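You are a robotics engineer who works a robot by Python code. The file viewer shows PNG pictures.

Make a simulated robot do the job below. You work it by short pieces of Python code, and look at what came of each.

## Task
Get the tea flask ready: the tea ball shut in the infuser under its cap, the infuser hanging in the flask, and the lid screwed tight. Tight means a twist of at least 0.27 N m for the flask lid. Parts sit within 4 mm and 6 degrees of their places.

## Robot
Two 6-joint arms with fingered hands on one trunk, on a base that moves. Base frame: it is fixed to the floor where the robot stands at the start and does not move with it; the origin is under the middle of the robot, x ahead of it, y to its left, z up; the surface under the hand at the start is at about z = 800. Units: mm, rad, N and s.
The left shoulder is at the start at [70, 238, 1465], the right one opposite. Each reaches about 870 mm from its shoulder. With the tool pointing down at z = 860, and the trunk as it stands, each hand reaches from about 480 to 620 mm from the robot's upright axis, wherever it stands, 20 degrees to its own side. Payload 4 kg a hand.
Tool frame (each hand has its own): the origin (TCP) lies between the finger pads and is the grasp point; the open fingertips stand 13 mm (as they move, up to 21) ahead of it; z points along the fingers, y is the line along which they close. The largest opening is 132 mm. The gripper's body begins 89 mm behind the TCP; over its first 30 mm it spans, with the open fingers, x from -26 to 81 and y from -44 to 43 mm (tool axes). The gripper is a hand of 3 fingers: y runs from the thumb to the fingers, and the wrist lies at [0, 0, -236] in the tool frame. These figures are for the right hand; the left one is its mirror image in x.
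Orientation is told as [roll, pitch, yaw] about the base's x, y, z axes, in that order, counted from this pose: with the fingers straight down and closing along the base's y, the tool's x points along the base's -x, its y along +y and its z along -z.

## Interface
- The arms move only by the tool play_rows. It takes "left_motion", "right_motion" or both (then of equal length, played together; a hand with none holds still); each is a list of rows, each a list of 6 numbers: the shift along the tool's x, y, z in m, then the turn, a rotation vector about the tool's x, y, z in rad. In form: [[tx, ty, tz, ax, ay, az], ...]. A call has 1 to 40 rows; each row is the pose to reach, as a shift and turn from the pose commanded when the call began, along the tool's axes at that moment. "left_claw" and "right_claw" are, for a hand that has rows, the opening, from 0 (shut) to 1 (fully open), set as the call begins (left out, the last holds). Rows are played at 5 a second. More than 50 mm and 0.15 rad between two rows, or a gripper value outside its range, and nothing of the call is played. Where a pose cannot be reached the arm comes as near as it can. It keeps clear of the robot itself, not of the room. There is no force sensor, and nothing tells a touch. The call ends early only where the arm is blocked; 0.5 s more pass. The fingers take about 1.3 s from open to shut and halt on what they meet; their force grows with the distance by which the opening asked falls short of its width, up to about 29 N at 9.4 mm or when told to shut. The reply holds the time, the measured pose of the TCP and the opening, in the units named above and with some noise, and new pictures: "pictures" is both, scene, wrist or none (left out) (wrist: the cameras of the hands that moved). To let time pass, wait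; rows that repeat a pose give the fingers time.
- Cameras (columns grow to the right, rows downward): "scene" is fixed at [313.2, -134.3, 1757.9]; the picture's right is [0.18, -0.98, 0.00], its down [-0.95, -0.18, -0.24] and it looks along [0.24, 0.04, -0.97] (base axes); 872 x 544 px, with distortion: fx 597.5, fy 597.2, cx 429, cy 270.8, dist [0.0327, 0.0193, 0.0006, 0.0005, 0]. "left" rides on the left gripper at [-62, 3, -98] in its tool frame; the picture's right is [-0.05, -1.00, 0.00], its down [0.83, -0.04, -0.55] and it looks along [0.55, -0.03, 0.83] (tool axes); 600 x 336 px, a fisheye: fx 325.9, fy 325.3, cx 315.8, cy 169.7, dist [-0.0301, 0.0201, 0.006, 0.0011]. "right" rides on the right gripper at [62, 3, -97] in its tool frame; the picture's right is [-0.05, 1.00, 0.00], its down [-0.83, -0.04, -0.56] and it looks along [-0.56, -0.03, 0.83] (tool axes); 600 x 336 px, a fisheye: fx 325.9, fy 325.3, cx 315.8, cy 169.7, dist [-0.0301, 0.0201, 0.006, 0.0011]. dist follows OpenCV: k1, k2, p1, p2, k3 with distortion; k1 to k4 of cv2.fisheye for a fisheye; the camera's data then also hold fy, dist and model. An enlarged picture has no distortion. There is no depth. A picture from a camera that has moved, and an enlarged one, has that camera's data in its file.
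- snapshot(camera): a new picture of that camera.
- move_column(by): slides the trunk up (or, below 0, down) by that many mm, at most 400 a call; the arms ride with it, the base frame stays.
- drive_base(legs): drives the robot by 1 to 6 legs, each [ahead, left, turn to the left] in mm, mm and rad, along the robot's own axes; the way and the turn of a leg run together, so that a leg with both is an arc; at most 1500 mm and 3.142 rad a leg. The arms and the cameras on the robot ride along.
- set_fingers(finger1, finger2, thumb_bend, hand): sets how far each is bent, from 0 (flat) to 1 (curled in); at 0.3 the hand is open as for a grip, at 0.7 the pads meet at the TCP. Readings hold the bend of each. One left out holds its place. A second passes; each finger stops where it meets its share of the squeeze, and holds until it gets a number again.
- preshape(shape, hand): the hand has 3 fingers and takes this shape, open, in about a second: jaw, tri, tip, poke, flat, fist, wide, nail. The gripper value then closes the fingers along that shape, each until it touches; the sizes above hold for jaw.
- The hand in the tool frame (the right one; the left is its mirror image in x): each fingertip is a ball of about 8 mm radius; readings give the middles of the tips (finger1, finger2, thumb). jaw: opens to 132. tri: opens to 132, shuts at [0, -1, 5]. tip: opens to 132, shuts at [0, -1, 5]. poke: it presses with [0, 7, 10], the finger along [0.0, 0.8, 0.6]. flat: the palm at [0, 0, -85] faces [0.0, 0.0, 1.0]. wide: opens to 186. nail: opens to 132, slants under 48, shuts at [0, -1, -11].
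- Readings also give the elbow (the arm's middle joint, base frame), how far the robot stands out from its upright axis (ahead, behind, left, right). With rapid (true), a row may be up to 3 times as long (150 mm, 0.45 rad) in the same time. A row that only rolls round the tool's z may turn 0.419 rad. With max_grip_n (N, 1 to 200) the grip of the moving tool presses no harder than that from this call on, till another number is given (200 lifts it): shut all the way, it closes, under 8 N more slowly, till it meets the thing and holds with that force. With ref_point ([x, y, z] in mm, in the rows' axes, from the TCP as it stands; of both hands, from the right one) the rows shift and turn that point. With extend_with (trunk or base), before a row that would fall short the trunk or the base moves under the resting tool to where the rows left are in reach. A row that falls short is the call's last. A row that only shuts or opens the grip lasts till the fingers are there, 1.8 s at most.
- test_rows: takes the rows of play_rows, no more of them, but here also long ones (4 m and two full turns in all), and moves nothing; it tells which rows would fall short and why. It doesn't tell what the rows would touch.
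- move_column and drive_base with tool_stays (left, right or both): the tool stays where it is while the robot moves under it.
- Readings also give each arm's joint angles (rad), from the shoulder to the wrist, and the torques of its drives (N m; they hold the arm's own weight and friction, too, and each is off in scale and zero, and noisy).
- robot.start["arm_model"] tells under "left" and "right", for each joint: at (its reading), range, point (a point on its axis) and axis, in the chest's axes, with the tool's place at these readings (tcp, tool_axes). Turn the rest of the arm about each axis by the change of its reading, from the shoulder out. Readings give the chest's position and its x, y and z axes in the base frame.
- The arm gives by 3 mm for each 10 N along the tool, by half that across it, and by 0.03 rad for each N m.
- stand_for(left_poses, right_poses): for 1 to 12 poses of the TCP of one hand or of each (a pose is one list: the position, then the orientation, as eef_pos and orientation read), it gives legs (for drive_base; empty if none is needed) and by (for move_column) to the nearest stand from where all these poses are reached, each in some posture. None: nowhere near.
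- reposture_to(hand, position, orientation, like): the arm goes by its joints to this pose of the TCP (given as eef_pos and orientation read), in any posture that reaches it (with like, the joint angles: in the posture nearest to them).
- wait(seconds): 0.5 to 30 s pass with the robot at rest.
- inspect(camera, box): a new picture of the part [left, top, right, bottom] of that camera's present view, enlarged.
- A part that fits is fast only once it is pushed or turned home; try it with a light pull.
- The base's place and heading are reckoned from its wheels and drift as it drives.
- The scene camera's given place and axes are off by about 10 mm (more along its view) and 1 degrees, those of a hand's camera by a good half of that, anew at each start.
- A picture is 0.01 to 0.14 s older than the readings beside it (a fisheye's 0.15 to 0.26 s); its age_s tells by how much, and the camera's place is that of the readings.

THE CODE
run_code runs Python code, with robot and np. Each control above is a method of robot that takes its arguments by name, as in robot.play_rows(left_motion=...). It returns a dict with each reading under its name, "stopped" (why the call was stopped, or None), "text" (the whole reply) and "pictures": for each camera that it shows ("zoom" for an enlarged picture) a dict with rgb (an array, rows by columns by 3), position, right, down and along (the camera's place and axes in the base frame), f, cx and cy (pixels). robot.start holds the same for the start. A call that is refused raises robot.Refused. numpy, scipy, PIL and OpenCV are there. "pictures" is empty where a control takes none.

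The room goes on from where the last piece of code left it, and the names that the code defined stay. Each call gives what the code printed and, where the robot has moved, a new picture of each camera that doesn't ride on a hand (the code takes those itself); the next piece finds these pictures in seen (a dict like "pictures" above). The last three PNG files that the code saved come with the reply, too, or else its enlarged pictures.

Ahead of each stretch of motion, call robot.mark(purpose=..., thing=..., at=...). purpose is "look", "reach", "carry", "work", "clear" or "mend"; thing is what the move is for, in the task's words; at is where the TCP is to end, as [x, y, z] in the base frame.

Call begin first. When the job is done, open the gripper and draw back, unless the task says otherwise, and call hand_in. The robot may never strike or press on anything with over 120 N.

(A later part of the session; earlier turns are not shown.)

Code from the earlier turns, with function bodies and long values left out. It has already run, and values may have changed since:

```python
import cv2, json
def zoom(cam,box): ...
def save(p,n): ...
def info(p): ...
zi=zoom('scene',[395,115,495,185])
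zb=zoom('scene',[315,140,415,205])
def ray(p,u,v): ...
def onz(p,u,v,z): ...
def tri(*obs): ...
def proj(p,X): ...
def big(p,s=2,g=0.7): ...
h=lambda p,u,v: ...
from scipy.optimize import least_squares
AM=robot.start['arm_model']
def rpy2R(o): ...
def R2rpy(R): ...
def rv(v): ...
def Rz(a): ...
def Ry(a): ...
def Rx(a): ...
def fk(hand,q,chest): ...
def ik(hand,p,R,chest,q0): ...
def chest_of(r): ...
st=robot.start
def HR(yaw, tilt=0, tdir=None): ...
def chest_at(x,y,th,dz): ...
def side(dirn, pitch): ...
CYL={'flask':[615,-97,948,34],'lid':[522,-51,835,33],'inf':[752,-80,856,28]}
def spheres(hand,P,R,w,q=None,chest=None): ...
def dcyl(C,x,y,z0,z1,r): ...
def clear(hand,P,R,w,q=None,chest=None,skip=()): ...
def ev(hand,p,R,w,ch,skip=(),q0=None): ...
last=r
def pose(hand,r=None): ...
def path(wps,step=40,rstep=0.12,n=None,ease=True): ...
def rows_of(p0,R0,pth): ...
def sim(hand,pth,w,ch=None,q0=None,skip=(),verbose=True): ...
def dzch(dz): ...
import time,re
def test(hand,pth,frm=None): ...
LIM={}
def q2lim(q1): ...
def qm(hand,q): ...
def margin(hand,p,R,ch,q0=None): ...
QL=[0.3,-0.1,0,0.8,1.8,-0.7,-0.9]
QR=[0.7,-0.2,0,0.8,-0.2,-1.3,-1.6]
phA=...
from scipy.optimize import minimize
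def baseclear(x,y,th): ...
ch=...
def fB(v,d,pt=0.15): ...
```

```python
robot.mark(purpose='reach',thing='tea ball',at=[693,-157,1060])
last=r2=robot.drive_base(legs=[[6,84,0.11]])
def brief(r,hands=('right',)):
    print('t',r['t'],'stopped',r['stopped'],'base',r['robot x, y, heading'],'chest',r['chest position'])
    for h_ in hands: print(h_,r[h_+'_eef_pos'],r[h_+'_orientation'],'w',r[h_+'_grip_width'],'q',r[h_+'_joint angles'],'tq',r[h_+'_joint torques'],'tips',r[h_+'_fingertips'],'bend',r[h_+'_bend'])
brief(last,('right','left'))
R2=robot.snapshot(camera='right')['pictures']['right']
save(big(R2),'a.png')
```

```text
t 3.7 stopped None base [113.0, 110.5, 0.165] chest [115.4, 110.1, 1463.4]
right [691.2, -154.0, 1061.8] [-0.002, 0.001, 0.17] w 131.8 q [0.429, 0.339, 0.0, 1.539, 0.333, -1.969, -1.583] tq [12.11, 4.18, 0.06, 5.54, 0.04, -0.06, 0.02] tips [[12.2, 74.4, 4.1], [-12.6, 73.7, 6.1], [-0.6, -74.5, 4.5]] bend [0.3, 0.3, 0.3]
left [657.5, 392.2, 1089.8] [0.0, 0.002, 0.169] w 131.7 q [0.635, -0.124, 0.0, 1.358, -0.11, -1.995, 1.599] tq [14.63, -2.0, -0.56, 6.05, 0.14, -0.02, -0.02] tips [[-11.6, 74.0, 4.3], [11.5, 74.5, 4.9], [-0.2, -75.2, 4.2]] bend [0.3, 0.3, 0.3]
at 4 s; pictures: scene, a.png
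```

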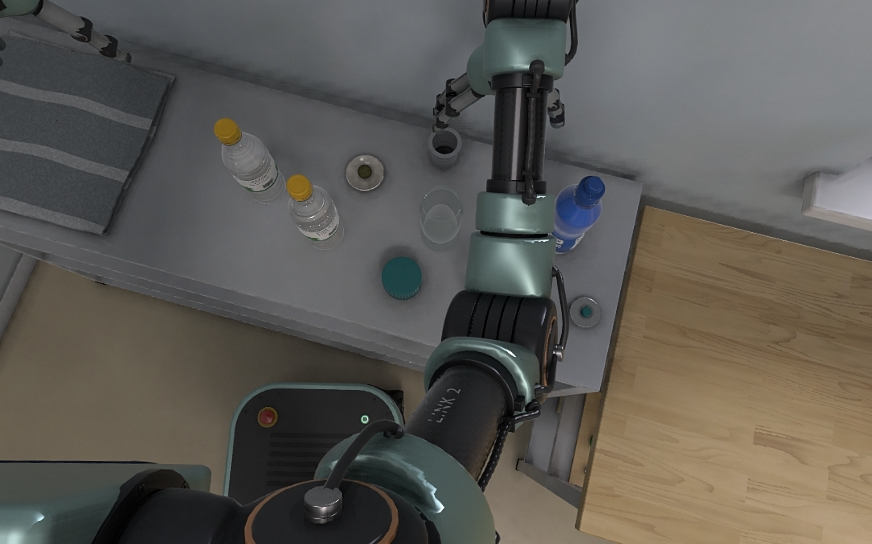

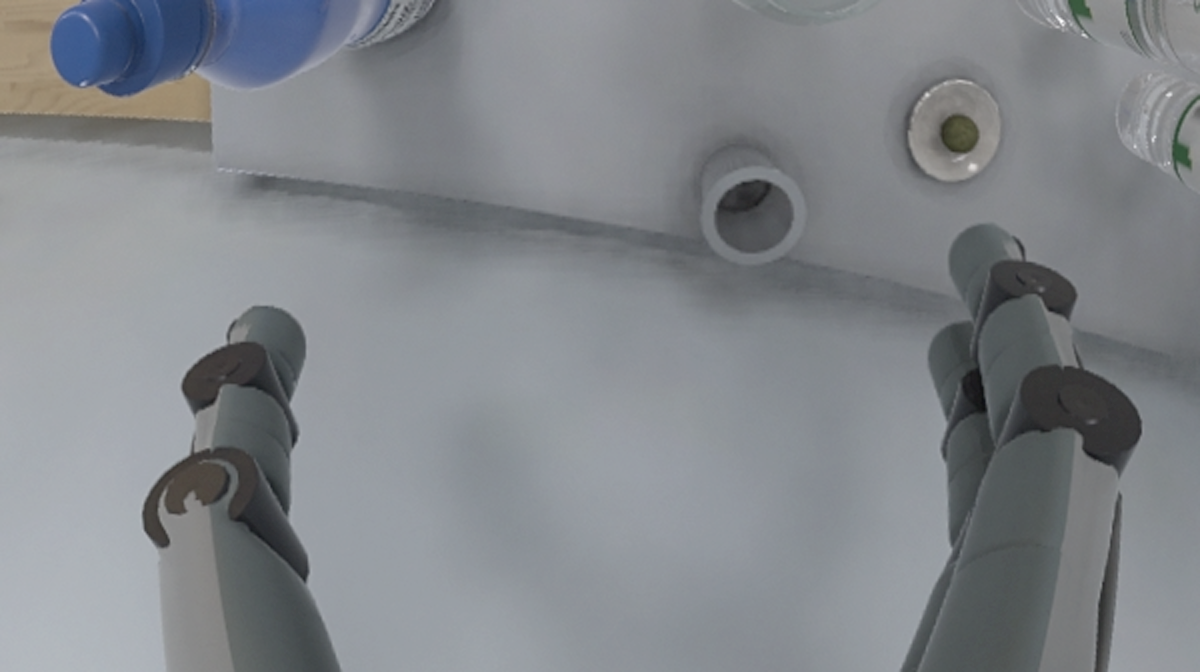

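```python
def zat(cam,X,half=45,base=None):
    p=base or robot.snapshot(camera=cam)['pictures'][cam]
    u,v=proj(p,X)[0];H,W=p['rgb'].shape[:2]
    d=np.linalg.norm(np.array(X)-p['position']);hp=max(p['f']*half/d,12)
    box=[max(0,u-hp),max(0,v-hp),min(W,u+hp),min(H,v+hp)]
    if box[3]-box[1]<10: box[3]=box[1]+max(10,hp/2) if box[1]==0 else box[3]
    return zoom(cam,[int(round(b)) for b in box])
def gam(p,g=0.7):
    im=p['rgb'] if isinstance(p,dict) else p
    return (255*(im/255.)**g).astype(np.uint8)
def stretch(p):
    im=(p['rgb'] if isinstance(p,dict) else p).astype(float);a,b=np.percentile(im,[1,99.5]);return np.clip((im-a)/(b-a)*255,0,255).astype(np.uint8)
V={}
V['2inf']=zat('right',[752,-80,830],55,R2);V['2ball']=zat('right',[694,49,805],45,R2)
V['2fl']=zoom('right',[340,0,520,20]);V['2blue']=zoom('right',[0,0,130,100])
save(np.vstack([np.hstack([gam(V['2inf']),gam(V['2ball'])]),np.hstack([stretch(V['2fl']),gam(V['2blue'])])]),'a.png')
for k in V: print(k,info(V[k]))
```

```text
2inf {'position': [629.1, -162.0, 1158.0], 'right': [-0.1163, 0.9932, -0.0026], 'down': [0.8278, 0.0984, 0.5524], 'along': [0.5489, 0.0621, -0.8337], 'f': 1762.4, 'cx': -66.3, 'cy': 683.2, 'age_s': 0.179}
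2ball {'position': [629.1, -162.0, 1158.0], 'right': [-0.1163, 0.9932, -0.0026], 'down': [0.8278, 0.0984, 0.5524], 'along': [0.5489, 0.0621, -0.8337], 'f': 1732.9, 'cx': -759.7, 'cy': 934.2, 'age_s': 0.179}
2fl {'position': [629.1, -162.0, 1158.0], 'right': [-0.1163, 0.9932, -0.0026], 'down': [0.8278, 0.0984, 0.5524], 'along': [0.5489, 0.0621, -0.8337], 'f': 802.8, 'cx': -65.1, 'cy': 777.2, 'age_s': 0.179}
2blue {'position': [629.1, -162.0, 1158.0], 'right': [-0.1163, 0.9932, -0.0026], 'down': [0.8278, 0.0984, 0.5524], 'along': [0.5489, 0.0621, -0.8337], 'f': 572.9, 'cx': 977.9, 'cy': 634.1, 'age_s': 0.179}
at 4 s; pictures: a.png
```

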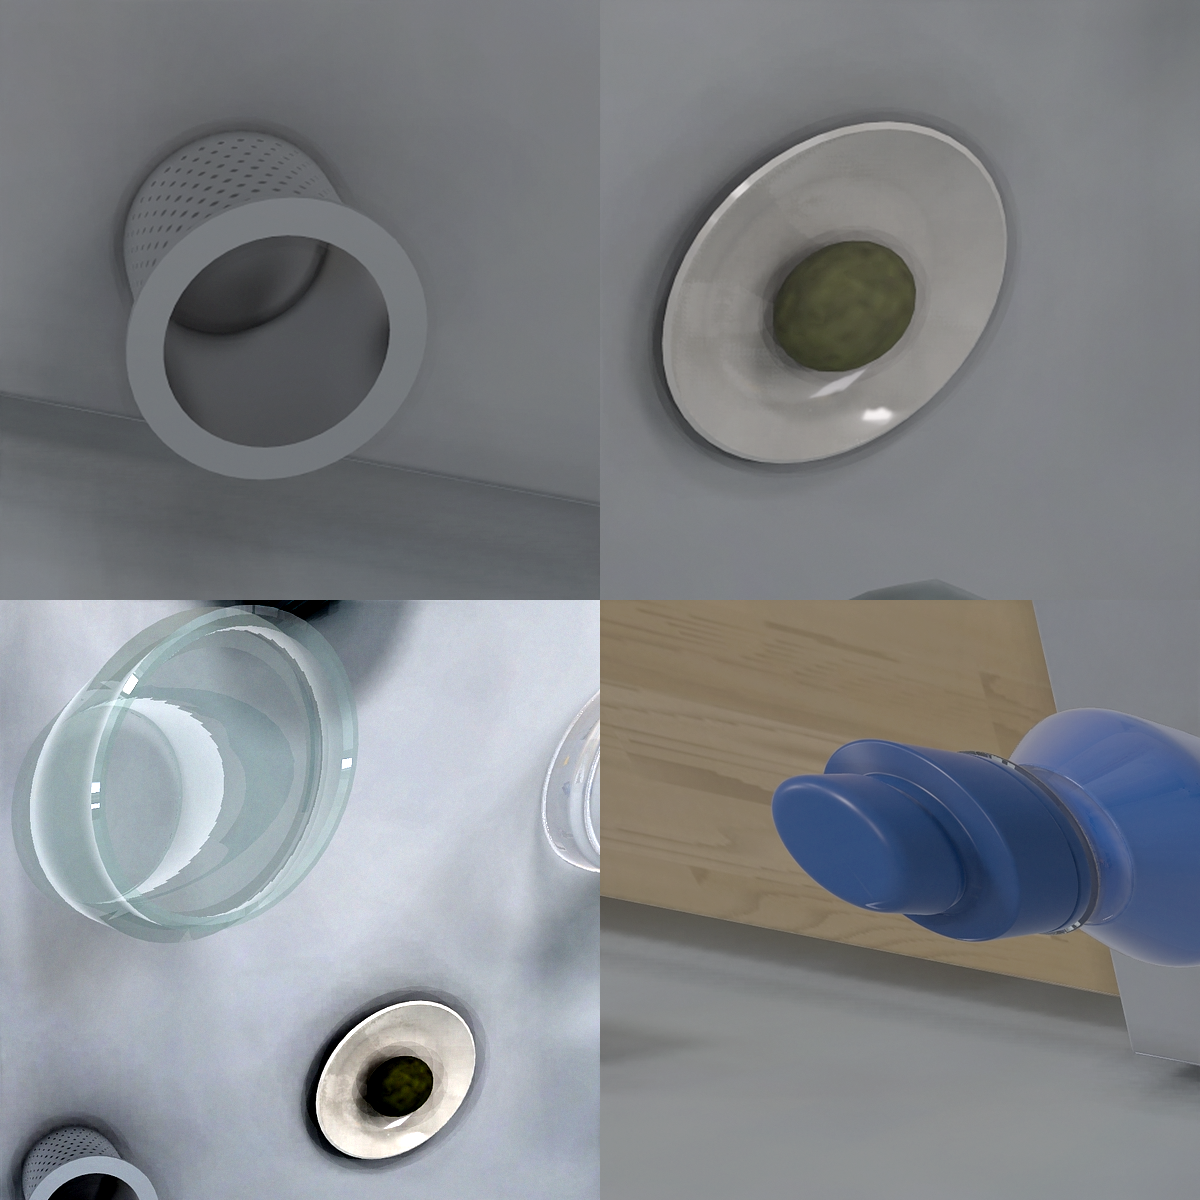

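```python
def go(hand,wps,w=None,step=40,rstep=0.12,n=None,frm=None,check=True,**kw):
    global last
    p0,R0=frm or pose(hand)
    pth=path([(p0,R0)]+[(np.array(p,float),R) for p,R in wps],step,rstep,n)
    rows=rows_of(p0,R0,pth)
    if check:
        t=robot.test_rows(**{hand+'_motion':rows})['text'].split('\n')[0]
        if 'short' in t and 'no row' not in t.lower(): print('NOT PLAYED:',t);return None
    a={hand+'_motion':rows}
    if w is not None: a[hand+'_claw']=float(np.clip(w/132,0,1))
    last=robot.play_rows(**a,**kw);brief(last,(hand,));return last
def dry(hand,wps,w,skip=(),step=40):
    pth=path([pose(hand)]+[(np.array(p,float),R) for p,R in wps],step);sim(hand,pth,w,skip=skip);print(test(hand,pth))
wp=[([680,-20,990],HR(0.6,0.25))]
dry('right',wp+[([690,40,900],HR(0.7,0.22)),([694,49,815],HR(0.7,0.22))],40)
```

```text
0 [ 689 -142 1059] [ 0.42  0.31  1.55  0.31 -1.96 -1.61] err 0.0 [('wall', 41), ('flask', 100)]
1 [ 686 -118 1051] [ 0.39  0.25  1.6   0.27 -1.92 -1.66] err 0.0 [('wall', 53), ('flask', 91)]
2 [ 683  -87 1038] [ 0.34  0.18  1.63  0.22 -1.86 -1.74] err 0.0 [('wall', 68), ('flask', 78)]
3 [ 681  -59 1021] [ 0.3   0.12  1.64  0.18 -1.78 -1.83] err 0.0 [('flask', 68), ('wall', 81)]
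4 [ 680  -34 1002] [ 0.26  0.06  1.63  0.15 -1.68 -1.93] err 0.0 [('flask', 65), ('wall', 89)]
5 [680  -9 980] [ 0.24 -0.    1.57  0.11 -1.6  -2.  ] err 0.0 [('b2', 67), ('flask', 67)]
6 [684  14 953] [ 0.27 -0.06  1.46  0.05 -1.51 -2.04] err 0.0 [('b2', 46), ('flask', 74)]
7 [688  32 923] [ 0.3  -0.09  1.32  0.02 -1.42 -2.06] err 0.0 [('b2', 35), ('flask', 55)]
8 [691  42 889] [ 0.34 -0.1   1.16  0.01 -1.3  -2.08] err 0.0 [('b2', 33), ('flask', 39)]
9 [693  47 854] [ 0.38 -0.1   0.98  0.02 -1.17 -2.08] err 0.0 [('b2', 32), ('flask', 38)]
10 [694  49 827] [ 0.43 -0.1   0.81  0.02 -1.05 -2.08] err 0.0 [('table', 14), ('b2', 32)]
11 [694  49 815] [ 0.47 -0.09  0.71  0.03 -0.99 -2.08] err 0.0 [('table', 2), ('b2', 28)]
every row is in reach
at 4 s; pictures: scene
```

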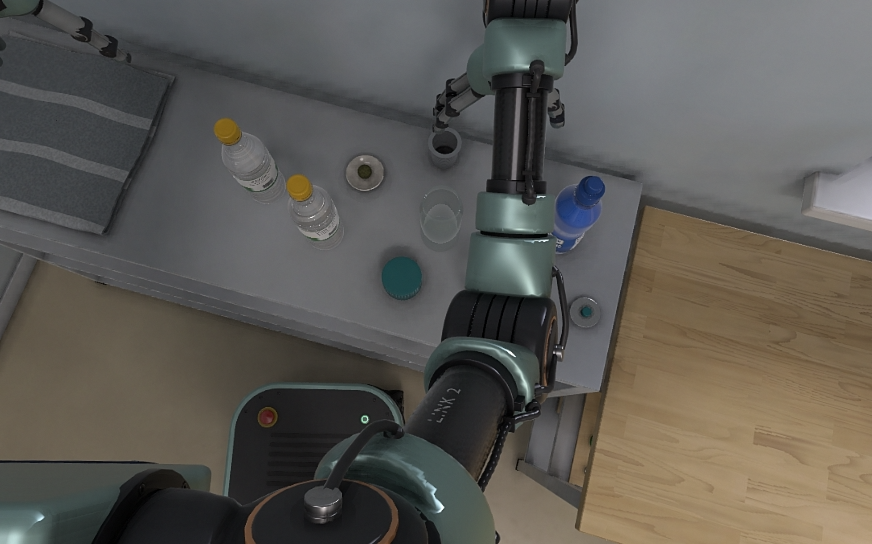

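```python
robot.mark(purpose='reach',thing='tea ball',at=[682,-5,975])
r3=go('right',[([682,-5,975],HR(0.62,0.22))],w=40)
R3=robot.snapshot(camera='right')['pictures']['right']
V['3inf']=zat('right',[752,-80,830],55,R3);V['3ball']=zat('right',[694,49,805],45,R3)
V['3fl']=zoom('right',[100,0,400,20])
save(big(R3),'a.png')
save(np.vstack([np.hstack([gam(V['3inf']),gam(V['3ball'])]),np.hstack([stretch(V['3fl']),gam(V['3fl'])])]),'b.png')
```

```text
t 6.1 stopped None base [113.1, 105.1, 0.169] chest [115.2, 108.5, 1463.3]
right [680.2, -7.6, 974.2] [0.004, -0.219, 0.615] w 38.9 q [0.253, -0.019, 0.0, 1.557, 0.079, -1.611, -2.005] tq [10.71, -1.53, -0.08, 6.46, 0.0, 0.01, 0.07] tips [[11.9, 26.9, 4.8], [-12.2, 26.8, 5.4], [-0.5, -28.9, 4.9]] bend [0.58, 0.58, 0.58]
at 6 s; pictures: scene, a.png, b.png
```

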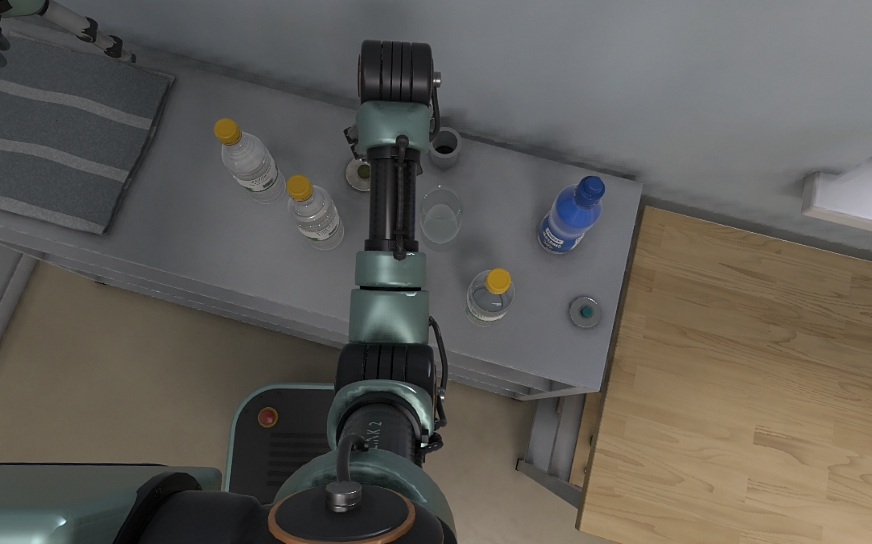

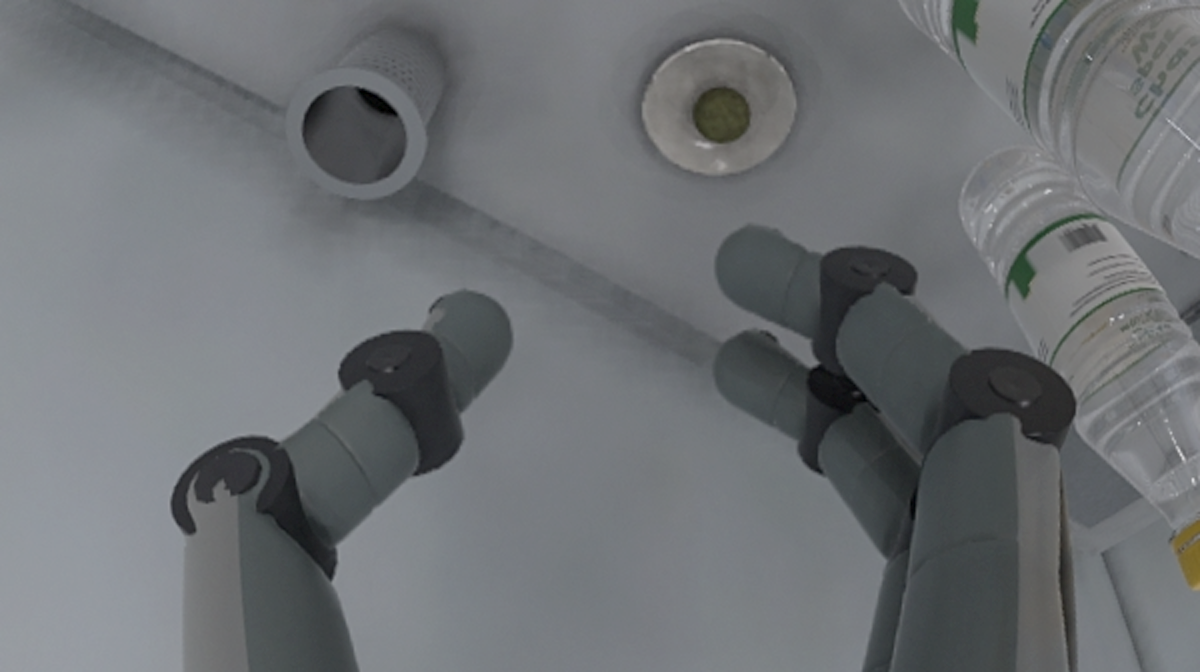

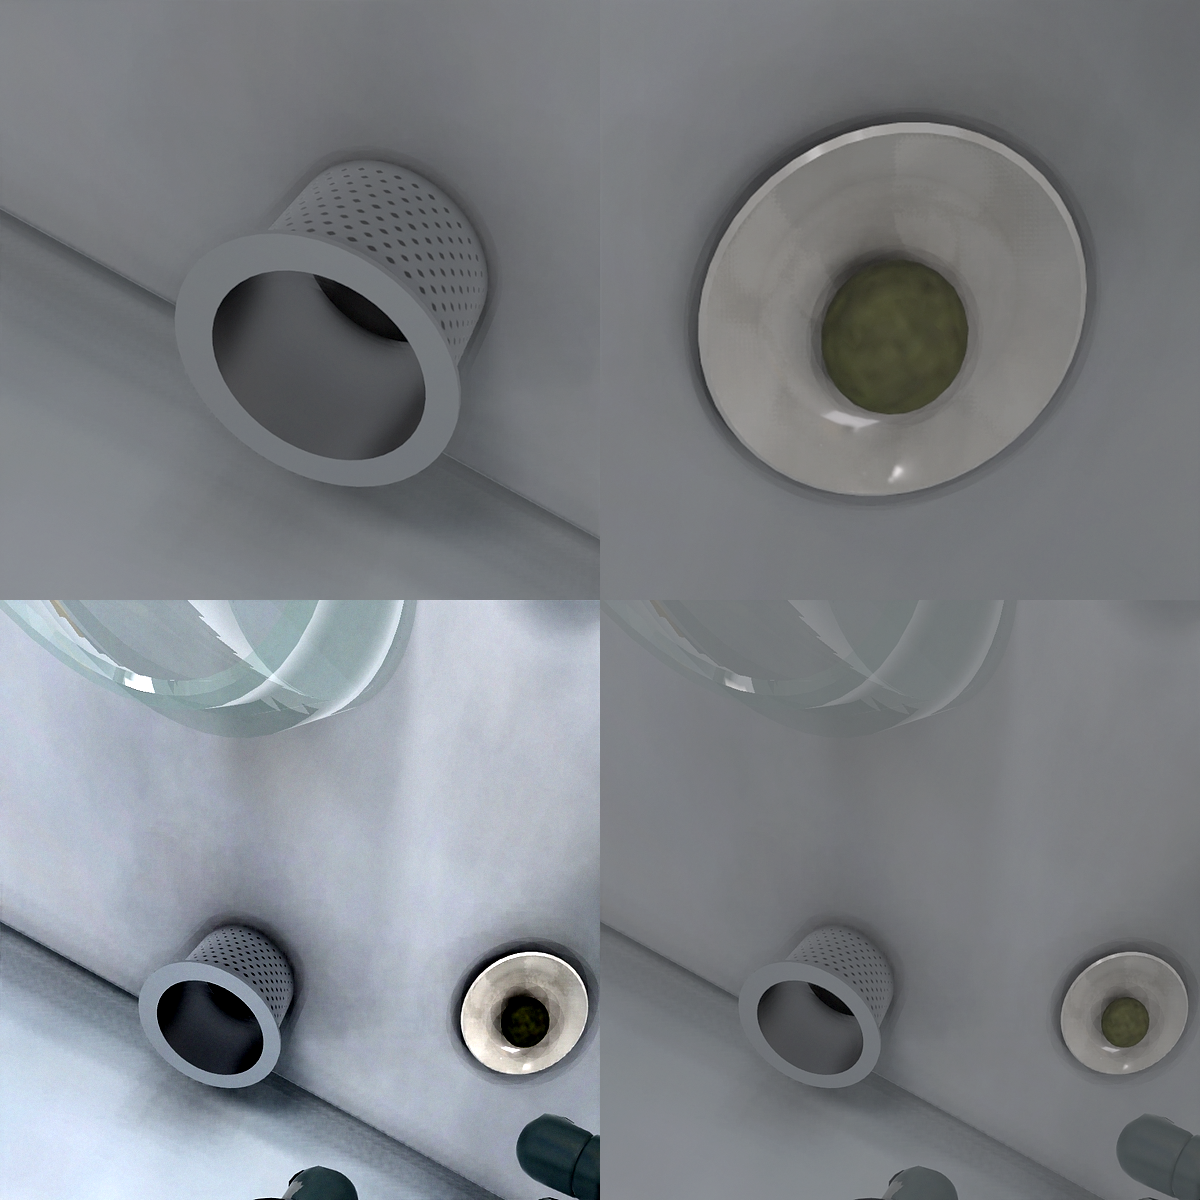

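```python
from scipy.ndimage import map_coordinates, gaussian_filter
def edges_along(p,pts,nrm,rng=6,sign=0,sig=1.0):
    im=p['rgb'].astype(float);im=np.stack([gaussian_filter(im[...,c],sig) for c in range(3)],-1)
    s=np.arange(-rng-1,rng+1.01,0.25);out=[];st_=[]
    for a,n in zip(pts,nrm):
        xy=a+s[:,None]*n
        if xy.min()<1 or xy[:,0].max()>im.shape[1]-2 or xy[:,1].max()>im.shape[0]-2: continue
        pr=np.stack([map_coordinates(im[...,c],[xy[:,1],xy[:,0]],order=1) for c in range(3)],-1)
        d=pr[8:]-pr[:-8];g=np.linalg.norm(d,axis=1) if sign==0 else sign*d.sum(1)
        i=int(np.argmax(g));out.append(xy[i+4]);st_.append(g[i])
    return np.array(out),np.array(st_)
def ell_pts(e,n=72):
    (cx,cy),(a,b),ang=e;t=np.linspace(0,2*np.pi,n,endpoint=False);A=Rz(np.radians(ang))[:2,:2]
    P=np.c_[a/2*np.cos(t),b/2*np.sin(t)]@A.T+[cx,cy];N=np.c_[b*np.cos(t),a*np.sin(t)]@A.T
    return P,N/np.linalg.norm(N,axis=1)[:,None]
def ell_edges(p,clicks,rng=7,sign=0):
    e=cv2.fitEllipse(np.array(clicks,np.float32))
    for rr in(rng,3,2):
        P,N=ell_pts(e);E,s=edges_along(p,P,N,rr,sign)
        keep=s>0.25*np.median(s)
        for it in range(4):
            e=cv2.fitEllipse(E[keep].astype(np.float32));Q,_=ell_pts(e,1500)
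            d=np.linalg.norm(E[:,None]-Q[None],axis=2).min(1);keep=(d<max(0.9,2.2*np.median(d)))&(s>0.25*np.median(s))
    return E[keep]
OB=[] # (pic,cam,view,obj,pts)
def add(p,cam,view,obj,clicks,**k):
    E=ell_edges(p,clicks,**k);OB.append((p,cam,view,obj,E));return E
add(V['2inf'],'right','2','inf_in',[(163,352),(290,236),(390,328),(265,447),(200,268),(355,415)])
add(V['2inf'],'right','2','inf_out',[(126,355),(293,198),(427,322),(262,479),(180,240),(385,425)])
add(V['2ball'],'right','2','dish',[(63,335),(288,122),(407,245),(185,463),(140,185),(335,393)])
add(V['2ball'],'right','2','ball',[(173,318),(256,241),(316,295),(232,372),(198,263),(293,348)])
add(V['3inf'],'right','3','inf_in',[(212,335),(290,271),(426,395),(348,460),(380,308),(255,420)])
add(V['3inf'],'right','3','inf_out',[(175,322),(280,234),(460,400),(355,487),(400,287),(232,432)])
add(V['3ball'],'right','3','dish',[(98,325),(312,122),(486,290),(275,495),(165,182),(425,432)])
add(V['3ball'],'right','3','ball',[(222,340),(297,261),(368,335),(293,414),(243,285),(346,390)])
add(zi,'scene','s','inf_in',[(336,213),(435,122),(534,213),(435,304),(365,149),(505,277)])
add(zi,'scene','s','inf_out',[(304,213),(435,92),(567,213),(435,334),(342,128),(528,299)])
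add(zb,'scene','s','dish',[(276,277),(438,125),(594,270),(433,423),(325,168),(545,380)])
add(zb,'scene','s','ball',[(373,264),(432,204),(492,264),(433,324),(390,222),(475,306)])
P3,Rr3=pose('right',r3)
tipz=[zat('right',P3+Rr3@np.array(t),14,R3) for t in r3['right_fingertips']]
def show(items,name,cols=4,sz=400):
    ims=[]
    for p,E in items:
        im=np.ascontiguousarray(gam(p))
        for u,v in E: cv2.circle(im,(int(round(u)),int(round(v))),2,(255,0,0),-1)
        ims.append(cv2.resize(im,(sz,sz),interpolation=cv2.INTER_AREA) if im.shape[0]!=sz or im.shape[1]!=sz else im)
    while len(ims)%cols: ims.append(np.zeros_like(ims[0]))
    save(np.vstack([np.hstack(ims[i:i+cols]) for i in range(0,len(ims),cols)]),name)
show([(o[0],o[4]) for o in OB],'a.png')
show([(z,proj(z,P3+Rr3@np.array(t))) for z,t in zip(tipz,r3['right_fingertips'])],'b.png',3,600)
```

```text
at 6 s; pictures: a.png, b.png
```

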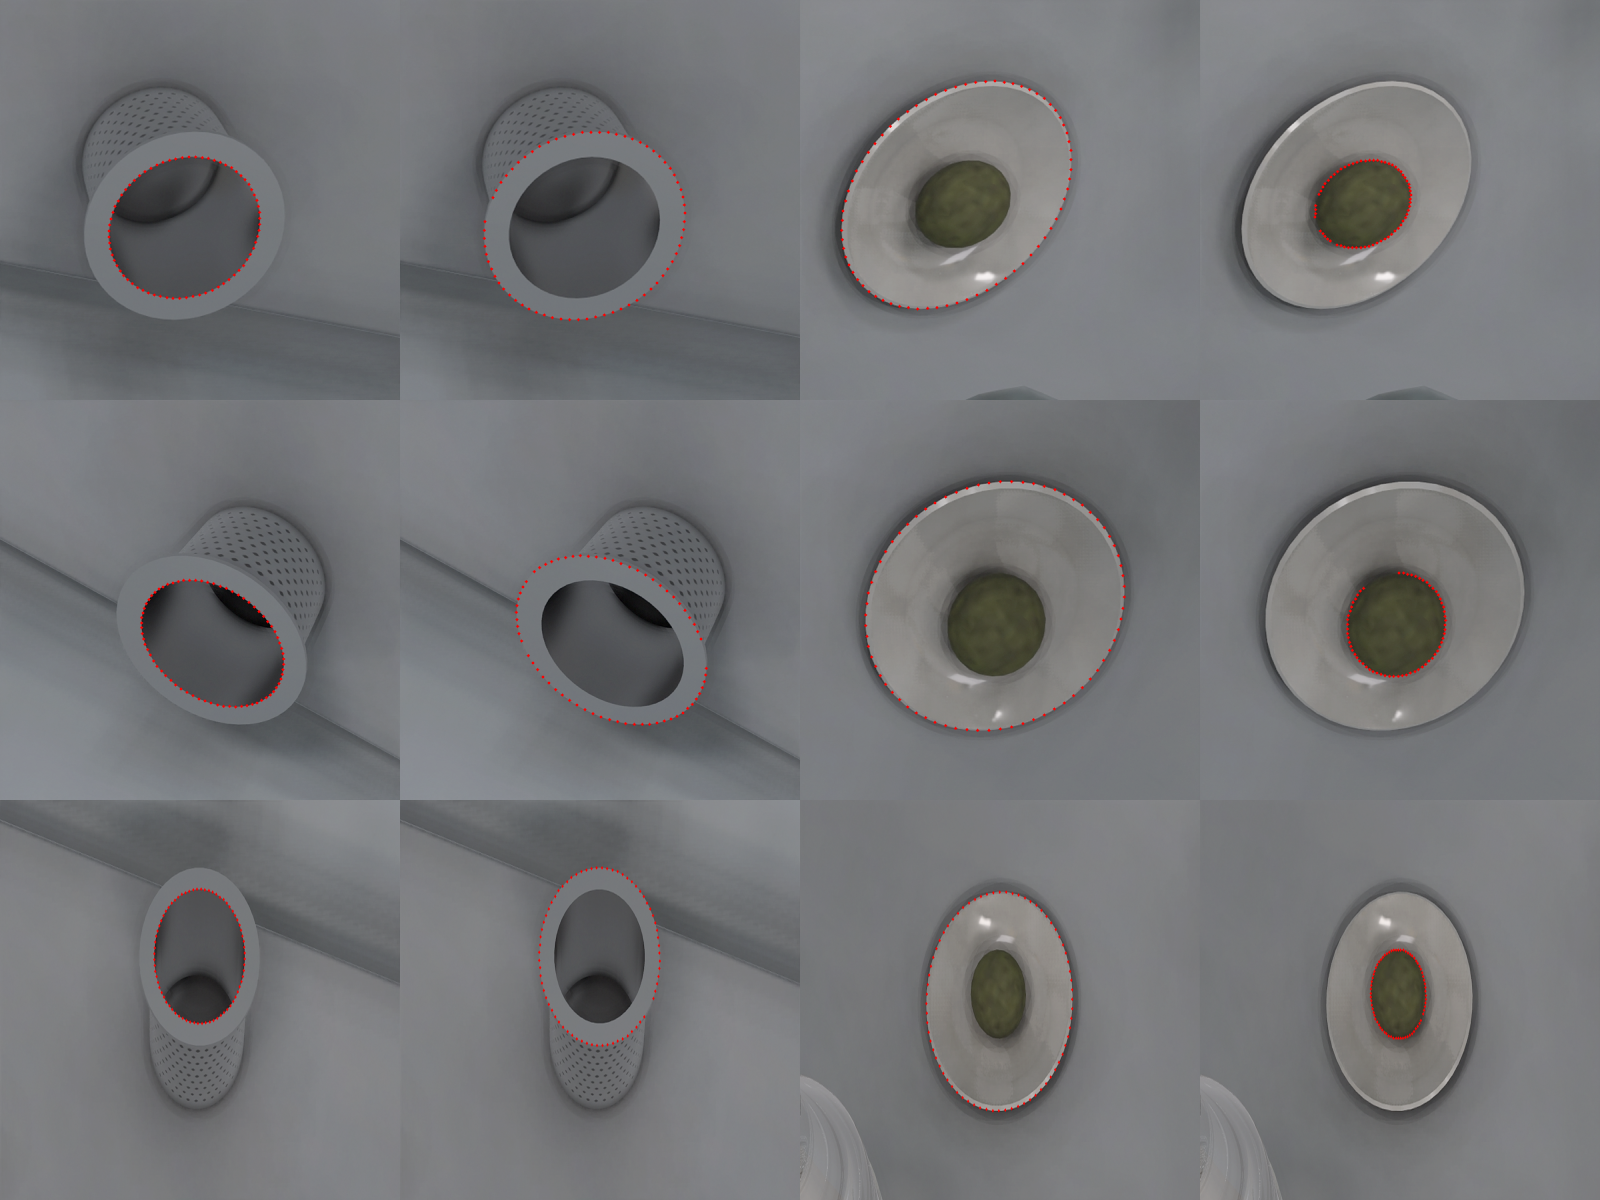

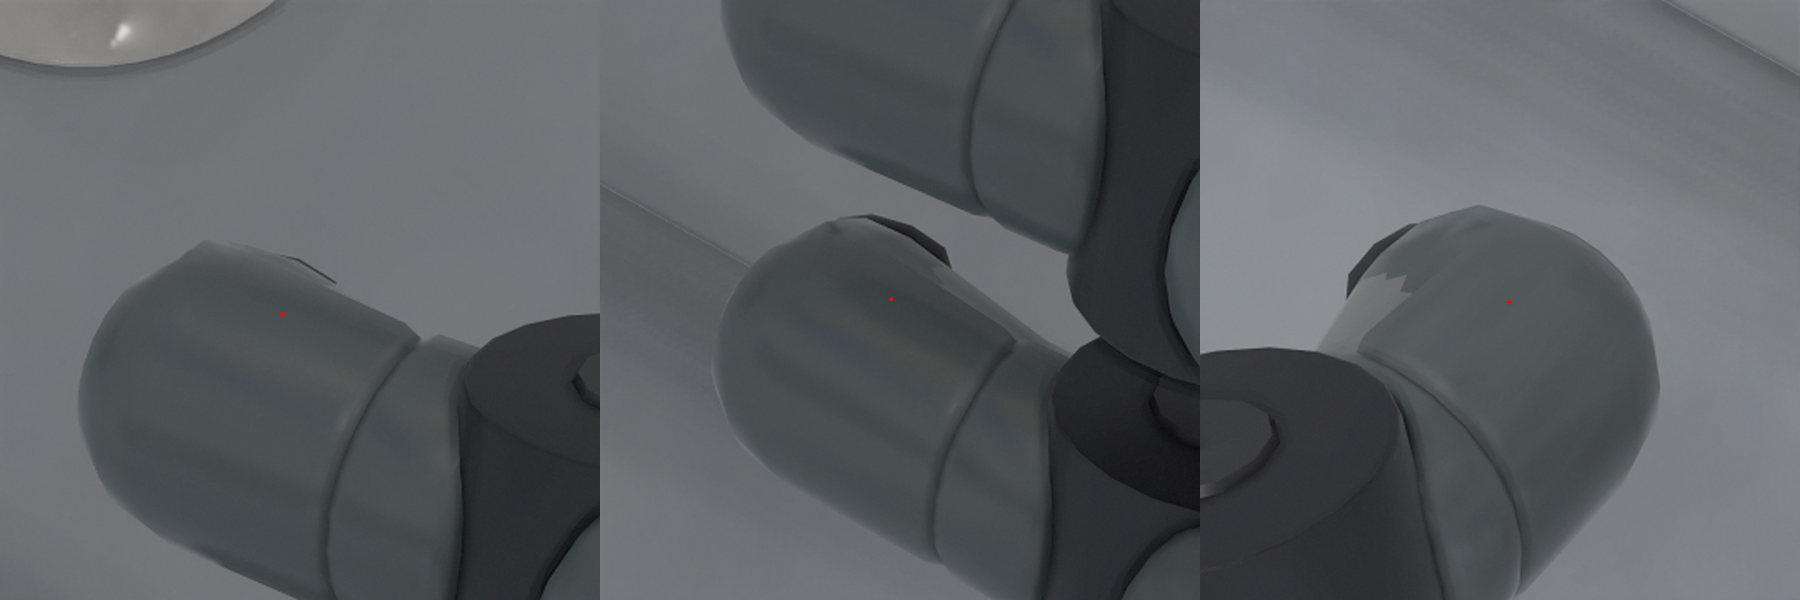

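```python
def camR(p): return np.array([p['right'],p['down'],p['along']],float).T
def ortho(M): u,_,vt=np.linalg.svd(M);return u@vt
def corr(p,d,noise=None,frame=None):
    Rc=ortho(camR(p));o=np.array(p['position'],float)+Rc@d[:3];Rc=Rc@rv(d[3:]/1000)
    if noise is not None: o=o+noise[:3];Rc=rv(noise[3:]/1000)@Rc
    if frame is not None:
        c=np.array([600.,-80,0]);F=Rz(frame[2]/1000);o=F@(o-c)+c+[frame[0],frame[1],0];Rc=F@Rc
    q=dict(p);q.update(position=o,right=Rc[:,0],down=Rc[:,1],along=Rc[:,2]);return q
def rays(p,E):
    E=np.atleast_2d(np.array(E,float))
    if 'dist' in p: return np.array(p['position']),np.array([ray(p,u,v)[1] for u,v in E])
    D=np.c_[(E[:,0]-p['cx'])/p['f'],(E[:,1]-p['cy'])/p['f'],np.ones(len(E))]@camR(p).T
    return np.array(p['position']),D/np.linalg.norm(D,axis=1)[:,None]
PAR={'right':np.zeros(6),'left':np.zeros(6),'scene':np.zeros(6),'inf':np.array([752,-80,855,21,28.]),'dish':np.array([694,49,805,32.]),'ball':np.array([694,49,812,12.3])}
SIG={'right':np.array([4,4,4,9,9,9.]),'left':np.array([4,4,4,9,9,9.]),'scene':np.array([10,10,18,17,17,17.])}
FR={}  # view -> frame key
TIPS=[(tipz[i],'right',P3+Rr3@np.array(r3['right_fingertips'][i]),uv) for i,uv in enumerate([(235,398),(268,368),(297,375)])]
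PTS=[] # (pic,cam,view,name,uv,sigma)
def circ_of(obj,P):
    if obj=='inf_in': return P['inf'][:4]
    if obj=='inf_out': return P['inf'][[0,1,2,4]]
    return P[obj]
def campic(p,cam,view,P=None):
    P=P or PAR
    return corr(p,P[cam],P.get('n'+view),P.get(FR.get(view,'')))
def BA(verbose=True):
    for o in OB+PTS:
        if o[1]!='scene' and 'n'+o[2] not in PAR: PAR['n'+o[2]]=np.zeros(6);SIG['n'+o[2]]=np.array([.8,.8,.8,2,2,2])
    for f in set(FR.values()):
        if f not in PAR: PAR[f]=np.zeros(3);SIG[f]=np.array([5,5,8.])
    ks=list(PAR);sz=[len(PAR[k]) for k in ks];x0=np.concatenate([PAR[k] for k in ks])
    def unpack(x): return dict(zip(ks,np.split(x,np.cumsum(sz)[:-1])))
    def res(x,rep=False):
        P=unpack(x);out=[P[k]/SIG[k] for k in SIG]
        for p,cam,view,obj,E in OB:
            o,D=rays(campic(p,cam,view,P),E);c=circ_of(obj,P)
            if obj=='ball': e=np.linalg.norm(np.cross(c[:3]-o,D),axis=1)-c[3]
            else:
                X=o+D*((c[2]-o[2])/D[:,2])[:,None];e=np.hypot(X[:,0]-c[0],X[:,1]-c[1])-c[3]
            s=(0.12 if obj.startswith('inf') else 0.3)*(2 if cam=='scene' else 1)*np.sqrt(max(len(E),6)/6)
            out.append(e/s)
            if rep: print('  ',view,obj,'rms %.2f mean %.2f'%(np.sqrt((e**2).mean()),e.mean()))
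        for p,cam,X,uv in TIPS:
            o,D=rays(corr(p,P[cam]),uv);e=np.cross(X-o,D[0]);out.append(e/1.0)
            if rep: print('   tip',np.linalg.norm(e).round(2))
        for p,cam,view,name,uv,s in PTS:
            o,D=rays(campic(p,cam,view,P),uv);e=np.cross(P[name][:3]-o,D[0]);out.append(e/s)
            if rep: print('  ',view,name,np.linalg.norm(e).round(2))
        return np.concatenate(out)
    o=least_squares(res,x0,method='lm');PAR.update(unpack(o.x))
    sd=unpack(np.sqrt(np.diag(np.linalg.pinv(o.jac.T@o.jac))))
    if verbose: res(o.x,True)
    for k in ks: print(k,PAR[k].round(1),'+-',sd[k].round(1))
BA()
```

```text
2 inf_in rms 0.04 mean 0.00
   2 inf_out rms 0.05 mean -0.01
   2 dish rms 0.06 mean -0.02
   2 ball rms 0.06 mean -0.01
   3 inf_in rms 0.05 mean -0.01
   3 inf_out rms 0.05 mean 0.00
   3 dish rms 0.05 mean 0.02
   3 ball rms 0.05 mean 0.01
   s inf_in rms 0.05 mean 0.02
   s inf_out rms 0.07 mean 0.03
   s dish rms 0.06 mean -0.03
   s ball rms 0.07 mean 0.00
   tip 0.26
   tip 0.97
   tip 0.69
right [ 0.2 -3.8 -5.   2.   8.   6.4] +- [0.8 0.7 2.  3.9 4.4 4.9]
left [ 0. -0. -0. -0. -0. -0.] +- [4. 4. 4. 9. 9. 9.]
scene [ 2.8 -1.  -3.6 -9.8 -1.9 -3. ] +- [7.3 6.6 7.  6.9 7.1 5.9]
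inf [741.5 -81.4 856.9  20.7  27.5] +- [1.9 1.3 2.9 0.2 0.2]
dish [683.6  45.3 809.8  32.4] +- [1.9 2.1 3.7 0.3]
ball [683.6  45.3 814.2  12.1] +- [1.9 2.1 3.7 0.1]
n2 [ 0.1  0.9  0.8  2.2 -0.6  1.2] +- [0.7 0.7 0.7 1.8 1.9 1.6]
n3 [-0.1 -0.9 -0.9 -1.6  0.3 -1.4] +- [0.7 0.7 0.7 1.7 1.8 1.7]
at 6 s; pictures: none, as the robot has not moved
```

```python
CYL['inf']=[741.5,-81.4,857,28];CYL['flask']=[606,-98,948,34];CYL['lid']=[513,-53,835,33];WP=np.array([785.,-81,0])
OBS={'b1':(628,207,1020,34),'b2':(568,89,1020,34),'b3':(493,-192,1015,34),'blue':(634,-293,1036,36)}
def spheres(hand,P,R,w,q=None,chest=None):
    s=1 if hand=='right' else -1
    y=w/2+8;ky=np.interp(w,[0,40,132],[42,50,68]);L=[]
    for (yy,zz,r) in [(y,5,8.5),(y+(ky-y)*.25,-5,9),(y+(ky-y)*.4,-12,11),(y+(ky-y)*.7,-25,11),(ky,-38,13),(ky*.7+10,-55,13),(ky*.35+21,-72,13),(32,-90,13)]:
        L+=[(12,yy,zz,r),(-12,yy,zz,r),(0,-yy,zz,r)]
    for zz in(-105,-125): L+=[(0,18,zz,29),(0,-18,zz,29)]
    L+=[(66,3,-103,19),(55,0,-130,14),(42,0,-155,14),(-45,0,-160,18),(0,0,-155,36),(0,0,-190,38)]
    L=np.array(L,float);L[:,0]*=s
    C=L[:,:3]@R.T+P;r=L[:,3]
    if q is not None:
        _,_,pts,ax=fk(hand,q,chest);W=pts[5];E=pts[3];F=pts[4]
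        ex=[W+ax[5]*k for k in(-25,0,25)]+[W+(F-W)*t for t in(.2,.35)]
        rr=[48,48,48,52,50]
        ex+=[W+(F-W)*t for t in(.55,.75,1)]+[(F+E)/2,E];rr+=[38,42,48,55,62]
        C=np.vstack([C,ex]);r=np.r_[r,rr]
    return C,r
TZ=799.
Rb=HR(0.7,0.13)
def ballgrasp(): return PAR['ball'][:3]+[0,0,3.0]-Rb@np.array([0,1,5.])
G=ballgrasp();print(G)
dry('right',[(G+[-2,-6,95],HR(0.68,0.16)),(G+[0,0,45],Rb),(G,Rb)],34)
robot.mark(purpose='reach',thing='tea ball',at=G.tolist())
r4=go('right',[(G+[-2,-8,95],HR(0.68,0.16)),(G+[0,0,42],Rb)],w=36)
R4=robot.snapshot(camera='right')['pictures']['right']
V['4inf']=zat('right',[742,-81,835],50,R4);V['4ball']=zat('right',[684,45,810],42,R4)
save(big(R4),'a.png');save(np.hstack([gam(V['4inf']),gam(V['4ball'])]),'b.png')
```

```text
[683.74085564  44.13873039 822.16840765]
0 [680   2 967] [ 0.27 -0.04  1.5   0.06 -1.59 -2.01] err 0.0 [('b2', 52), ('wall', 73)]
1 [681  19 951] [ 0.29 -0.08  1.42  0.01 -1.54 -2.03] err 0.0 [('b2', 36), ('wall', 73)]
2 [682  37 923] [ 0.33 -0.12  1.28 -0.04 -1.47 -2.05] err 0.0 [('b2', 27), ('flask', 65)]
3 [683  43 891] [ 0.37 -0.12  1.13 -0.05 -1.37 -2.05] err 0.0 [('b2', 26), ('flask', 50)]
4 [684  44 858] [ 0.41 -0.12  0.95 -0.05 -1.25 -2.05] err 0.0 [('b2', 27), ('flask', 42)]
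5 [684  44 834] [ 0.46 -0.11  0.81 -0.04 -1.15 -2.04] err 0.0 [('table', 20), ('b2', 27)]
6 [684  44 822] [ 0.48 -0.11  0.72 -0.04 -1.09 -2.04] err 0.0 [('table', 8), ('b2', 27)]
every row is in reach
t 7.7 stopped None base [113.1, 105.1, 0.169] chest [115.3, 108.7, 1463.3]
right [685.2, 44.8, 865.4] [-0.002, -0.132, 0.7] w 36.5 q [0.394, -0.126, 0.0, 1.007, -0.058, -1.281, -2.049] tq [12.4, -2.52, -0.15, 6.23, 0.07, -0.05, 0.07] tips [[11.8, 25.8, 5.8], [-12.0, 26.3, 5.5], [0.3, -27.4, 3.5]] bend [0.59, 0.59, 0.59]
at 8 s; pictures: scene, a.png, b.png
```

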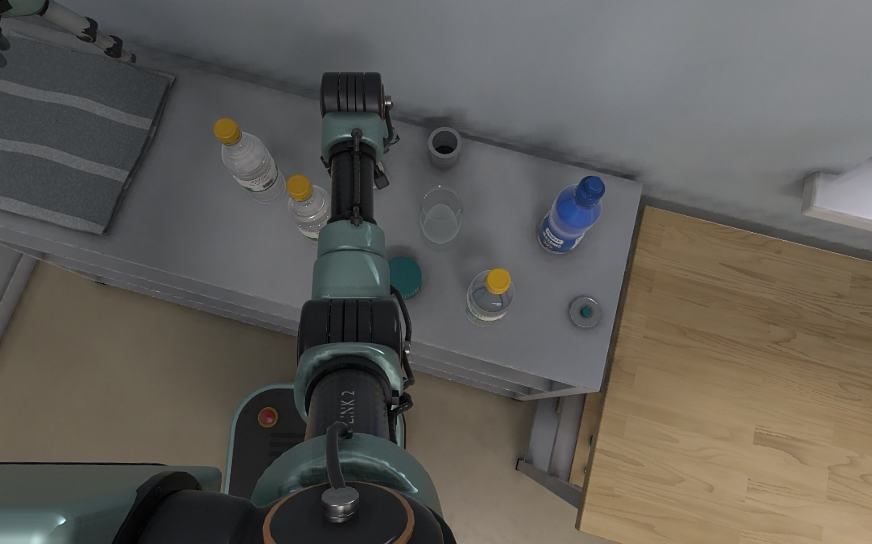

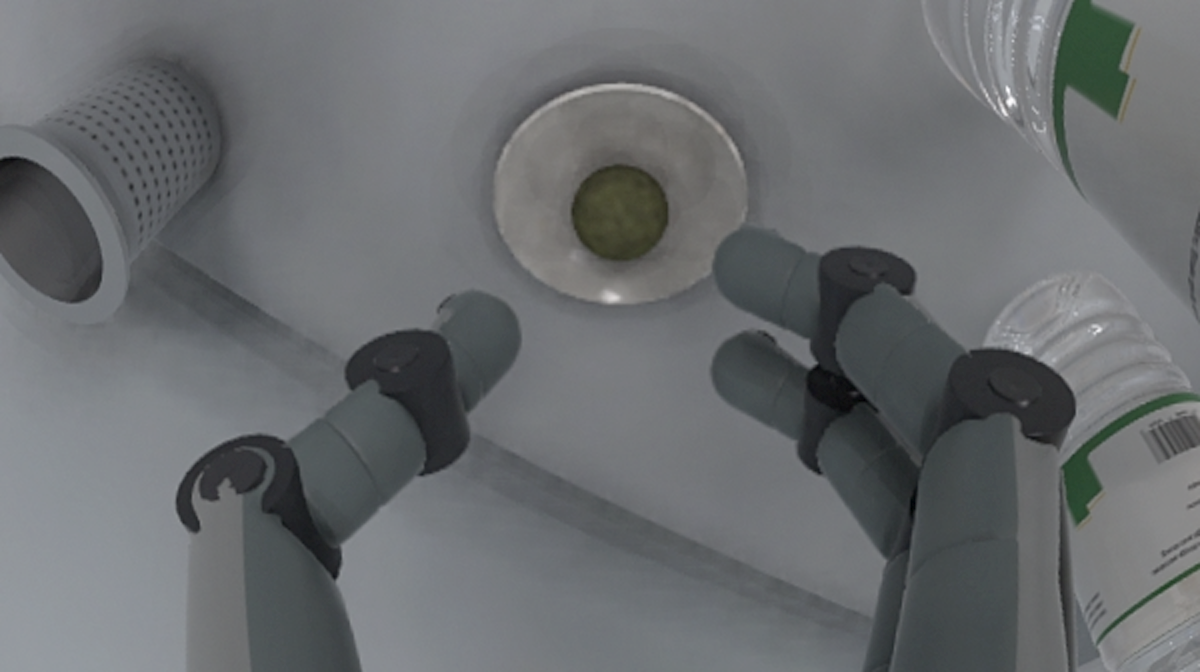

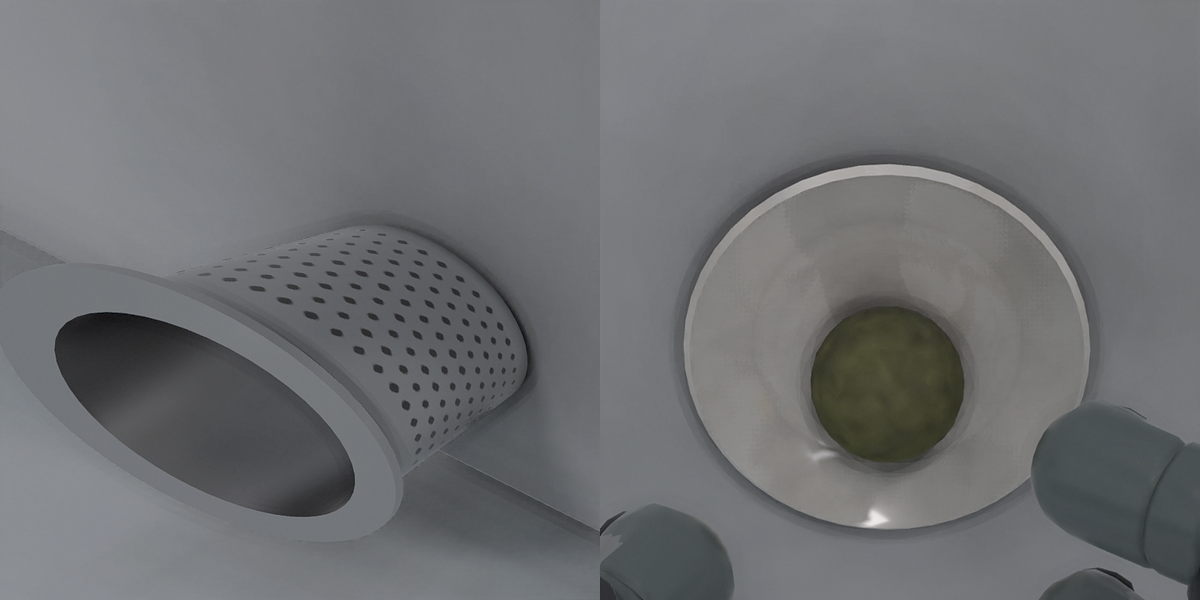

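```python
add(V['4inf'],'right','4','inf_in',[(55,348),(105,312),(355,478),(302,517),(250,358),(150,462)])
add(V['4ball'],'right','4','dish',[(84,345),(285,164),(490,345),(280,528),(145,215),(150,480),(425,212)])
add(V['4ball'],'right','4','ball',[(211,385),(287,306),(364,385),(287,463),(233,330),(342,440)])
BA()
def cp(p,cam,view): return campic(p,cam,view)
c4=cp(V['4inf'],'right','4');c3=cp(V['3inf'],'right','3');c2=cp(V['2inf'],'right','2')
# table back edge
for z in(795,799,803):
    print(z,[onz(c,u,v,z)[:2].round(1) for c,u,v in[(c2,0,392),(c2,599,505),(c3,0,210),(c3,599,540),(c4,440,451),(c4,599,531)]])
print(ballgrasp())
```

```text
2 inf_in rms 0.04 mean 0.01
   2 inf_out rms 0.05 mean -0.01
   2 dish rms 0.06 mean -0.03
   2 ball rms 0.06 mean -0.02
   3 inf_in rms 0.05 mean 0.00
   3 inf_out rms 0.05 mean 0.01
   3 dish rms 0.07 mean 0.04
   3 ball rms 0.05 mean 0.01
   s inf_in rms 0.05 mean 0.03
   s inf_out rms 0.06 mean 0.02
   s dish rms 0.07 mean -0.04
   s ball rms 0.06 mean -0.00
   4 inf_in rms 0.05 mean -0.02
   4 dish rms 0.05 mean -0.01
   4 ball rms 0.06 mean 0.01
   tip 0.21
   tip 0.95
   tip 0.67
right [ 0.7 -4.1 -4.7  0.4  4.5  8.4] +- [0.7 0.7 1.9 2.8 3.6 4.3]
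left [ 0. -0. -0. -0. -0. -0.] +- [4. 4. 4. 9. 9. 9.]
scene [ 2.4 -0.8 -3.7 -9.  -1.8  0.1] +- [7.  6.4 4.7 6.6 6.8 5.4]
inf [742.4 -81.5 856.6  20.7  27.5] +- [1.5 1.1 2.1 0.1 0.1]
dish [685.1  45.6 808.9  32.4] +- [1.4 1.4 2.4 0.2]
ball [685.1  45.5 813.5  12.1] +- [1.4 1.4 2.4 0.1]
n2 [ 0.2  1.   1.   2.7 -0.7  0.9] +- [0.7 0.7 0.7 1.6 1.8 1.5]
n3 [ 0.7 -1.  -1.  -1.9  0.1 -1. ] +- [0.6 0.6 0.5 1.6 1.7 1.5]
n4 [-0.8 -0.  -0.  -0.3  0.  -0.5] +- [0.6 0.6 0.7 1.6 1.7 1.5]
795 [array([ 784.4, -124.6]), array([797.5,  18.7]), array([ 782.2, -164.7]), array([796.6,  -2.9]), array([790.1, -77. ]), array([794.3, -28.3])]
799 [array([ 782.7, -125. ]), array([795.6,  16.8]), array([ 779.5, -163. ]), array([793.7,  -3.7]), array([785.8, -75.1]), array([789.9, -27.7])]
803 [array([ 780.9, -125.4]), array([793.7,  14.8]), array([ 776.8, -161.4]), array([790.8,  -4.5]), array([781.5, -73.2]), array([785.5, -27. ])]
[685.22969994  44.35357112 821.46793254]
at 8 s; pictures: none, as the robot has not moved
```

```python
def tpose(r,view,hand='right'):
    p,R=pose(hand,r);n=PAR['n'+view];return p+n[:3],rv(n[3:]/1000)@R
G=ballgrasp()
robot.mark(purpose='reach',thing='tea ball',at=G.tolist())
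go('right',[(G,Rb)],step=14,frm=tpose(r4,'4'))
def grip(hand,w,n=None):
    global last
    a={hand+'_motion':[[0]*6],hand+'_claw':float(w/132)}
    if n: a['max_grip_n']=n
    last=robot.play_rows(**a);brief(last,(hand,));return last
r5=grip('right',0,5)
R5=robot.snapshot(camera='right')['pictures']['right']
V['5ball']=zat('right',[685,45,814],42,R5)
save(gam(V['5ball']),'a.png')
```

```text
t 9.4 stopped None base [113.1, 105.1, 0.169] chest [113.9, 106.8, 1463.7]
right [689.4, 42.8, 823.9] [-0.002, -0.132, 0.706] w 36.0 q [0.485, -0.11, 0.0, 0.73, -0.042, -1.098, -2.046] tq [8.15, -2.77, -0.18, 2.98, 0.27, -0.33, -0.01] tips [[12.2, 24.8, 4.4], [-12.0, 26.3, 5.5], [-0.2, -26.1, 4.3]] bend [0.61, 0.59, 0.59]
t 10.1 stopped None base [113.1, 105.1, 0.169] chest [115.4, 107.1, 1463.5]
right [688.5, 43.4, 824.0] [-0.006, -0.132, 0.706] w 24.3 q [0.483, -0.11, 0.0, 0.73, -0.045, -1.094, -2.046] tq [8.6, -4.21, -0.01, 3.1, 0.48, -0.43, 0.05] tips [[12.6, 18.7, 5.5], [-12.1, 19.7, 4.9], [-0.2, -22.2, 4.6]] bend [0.64, 0.63, 0.62]
at 10 s; pictures: scene, a.png
```

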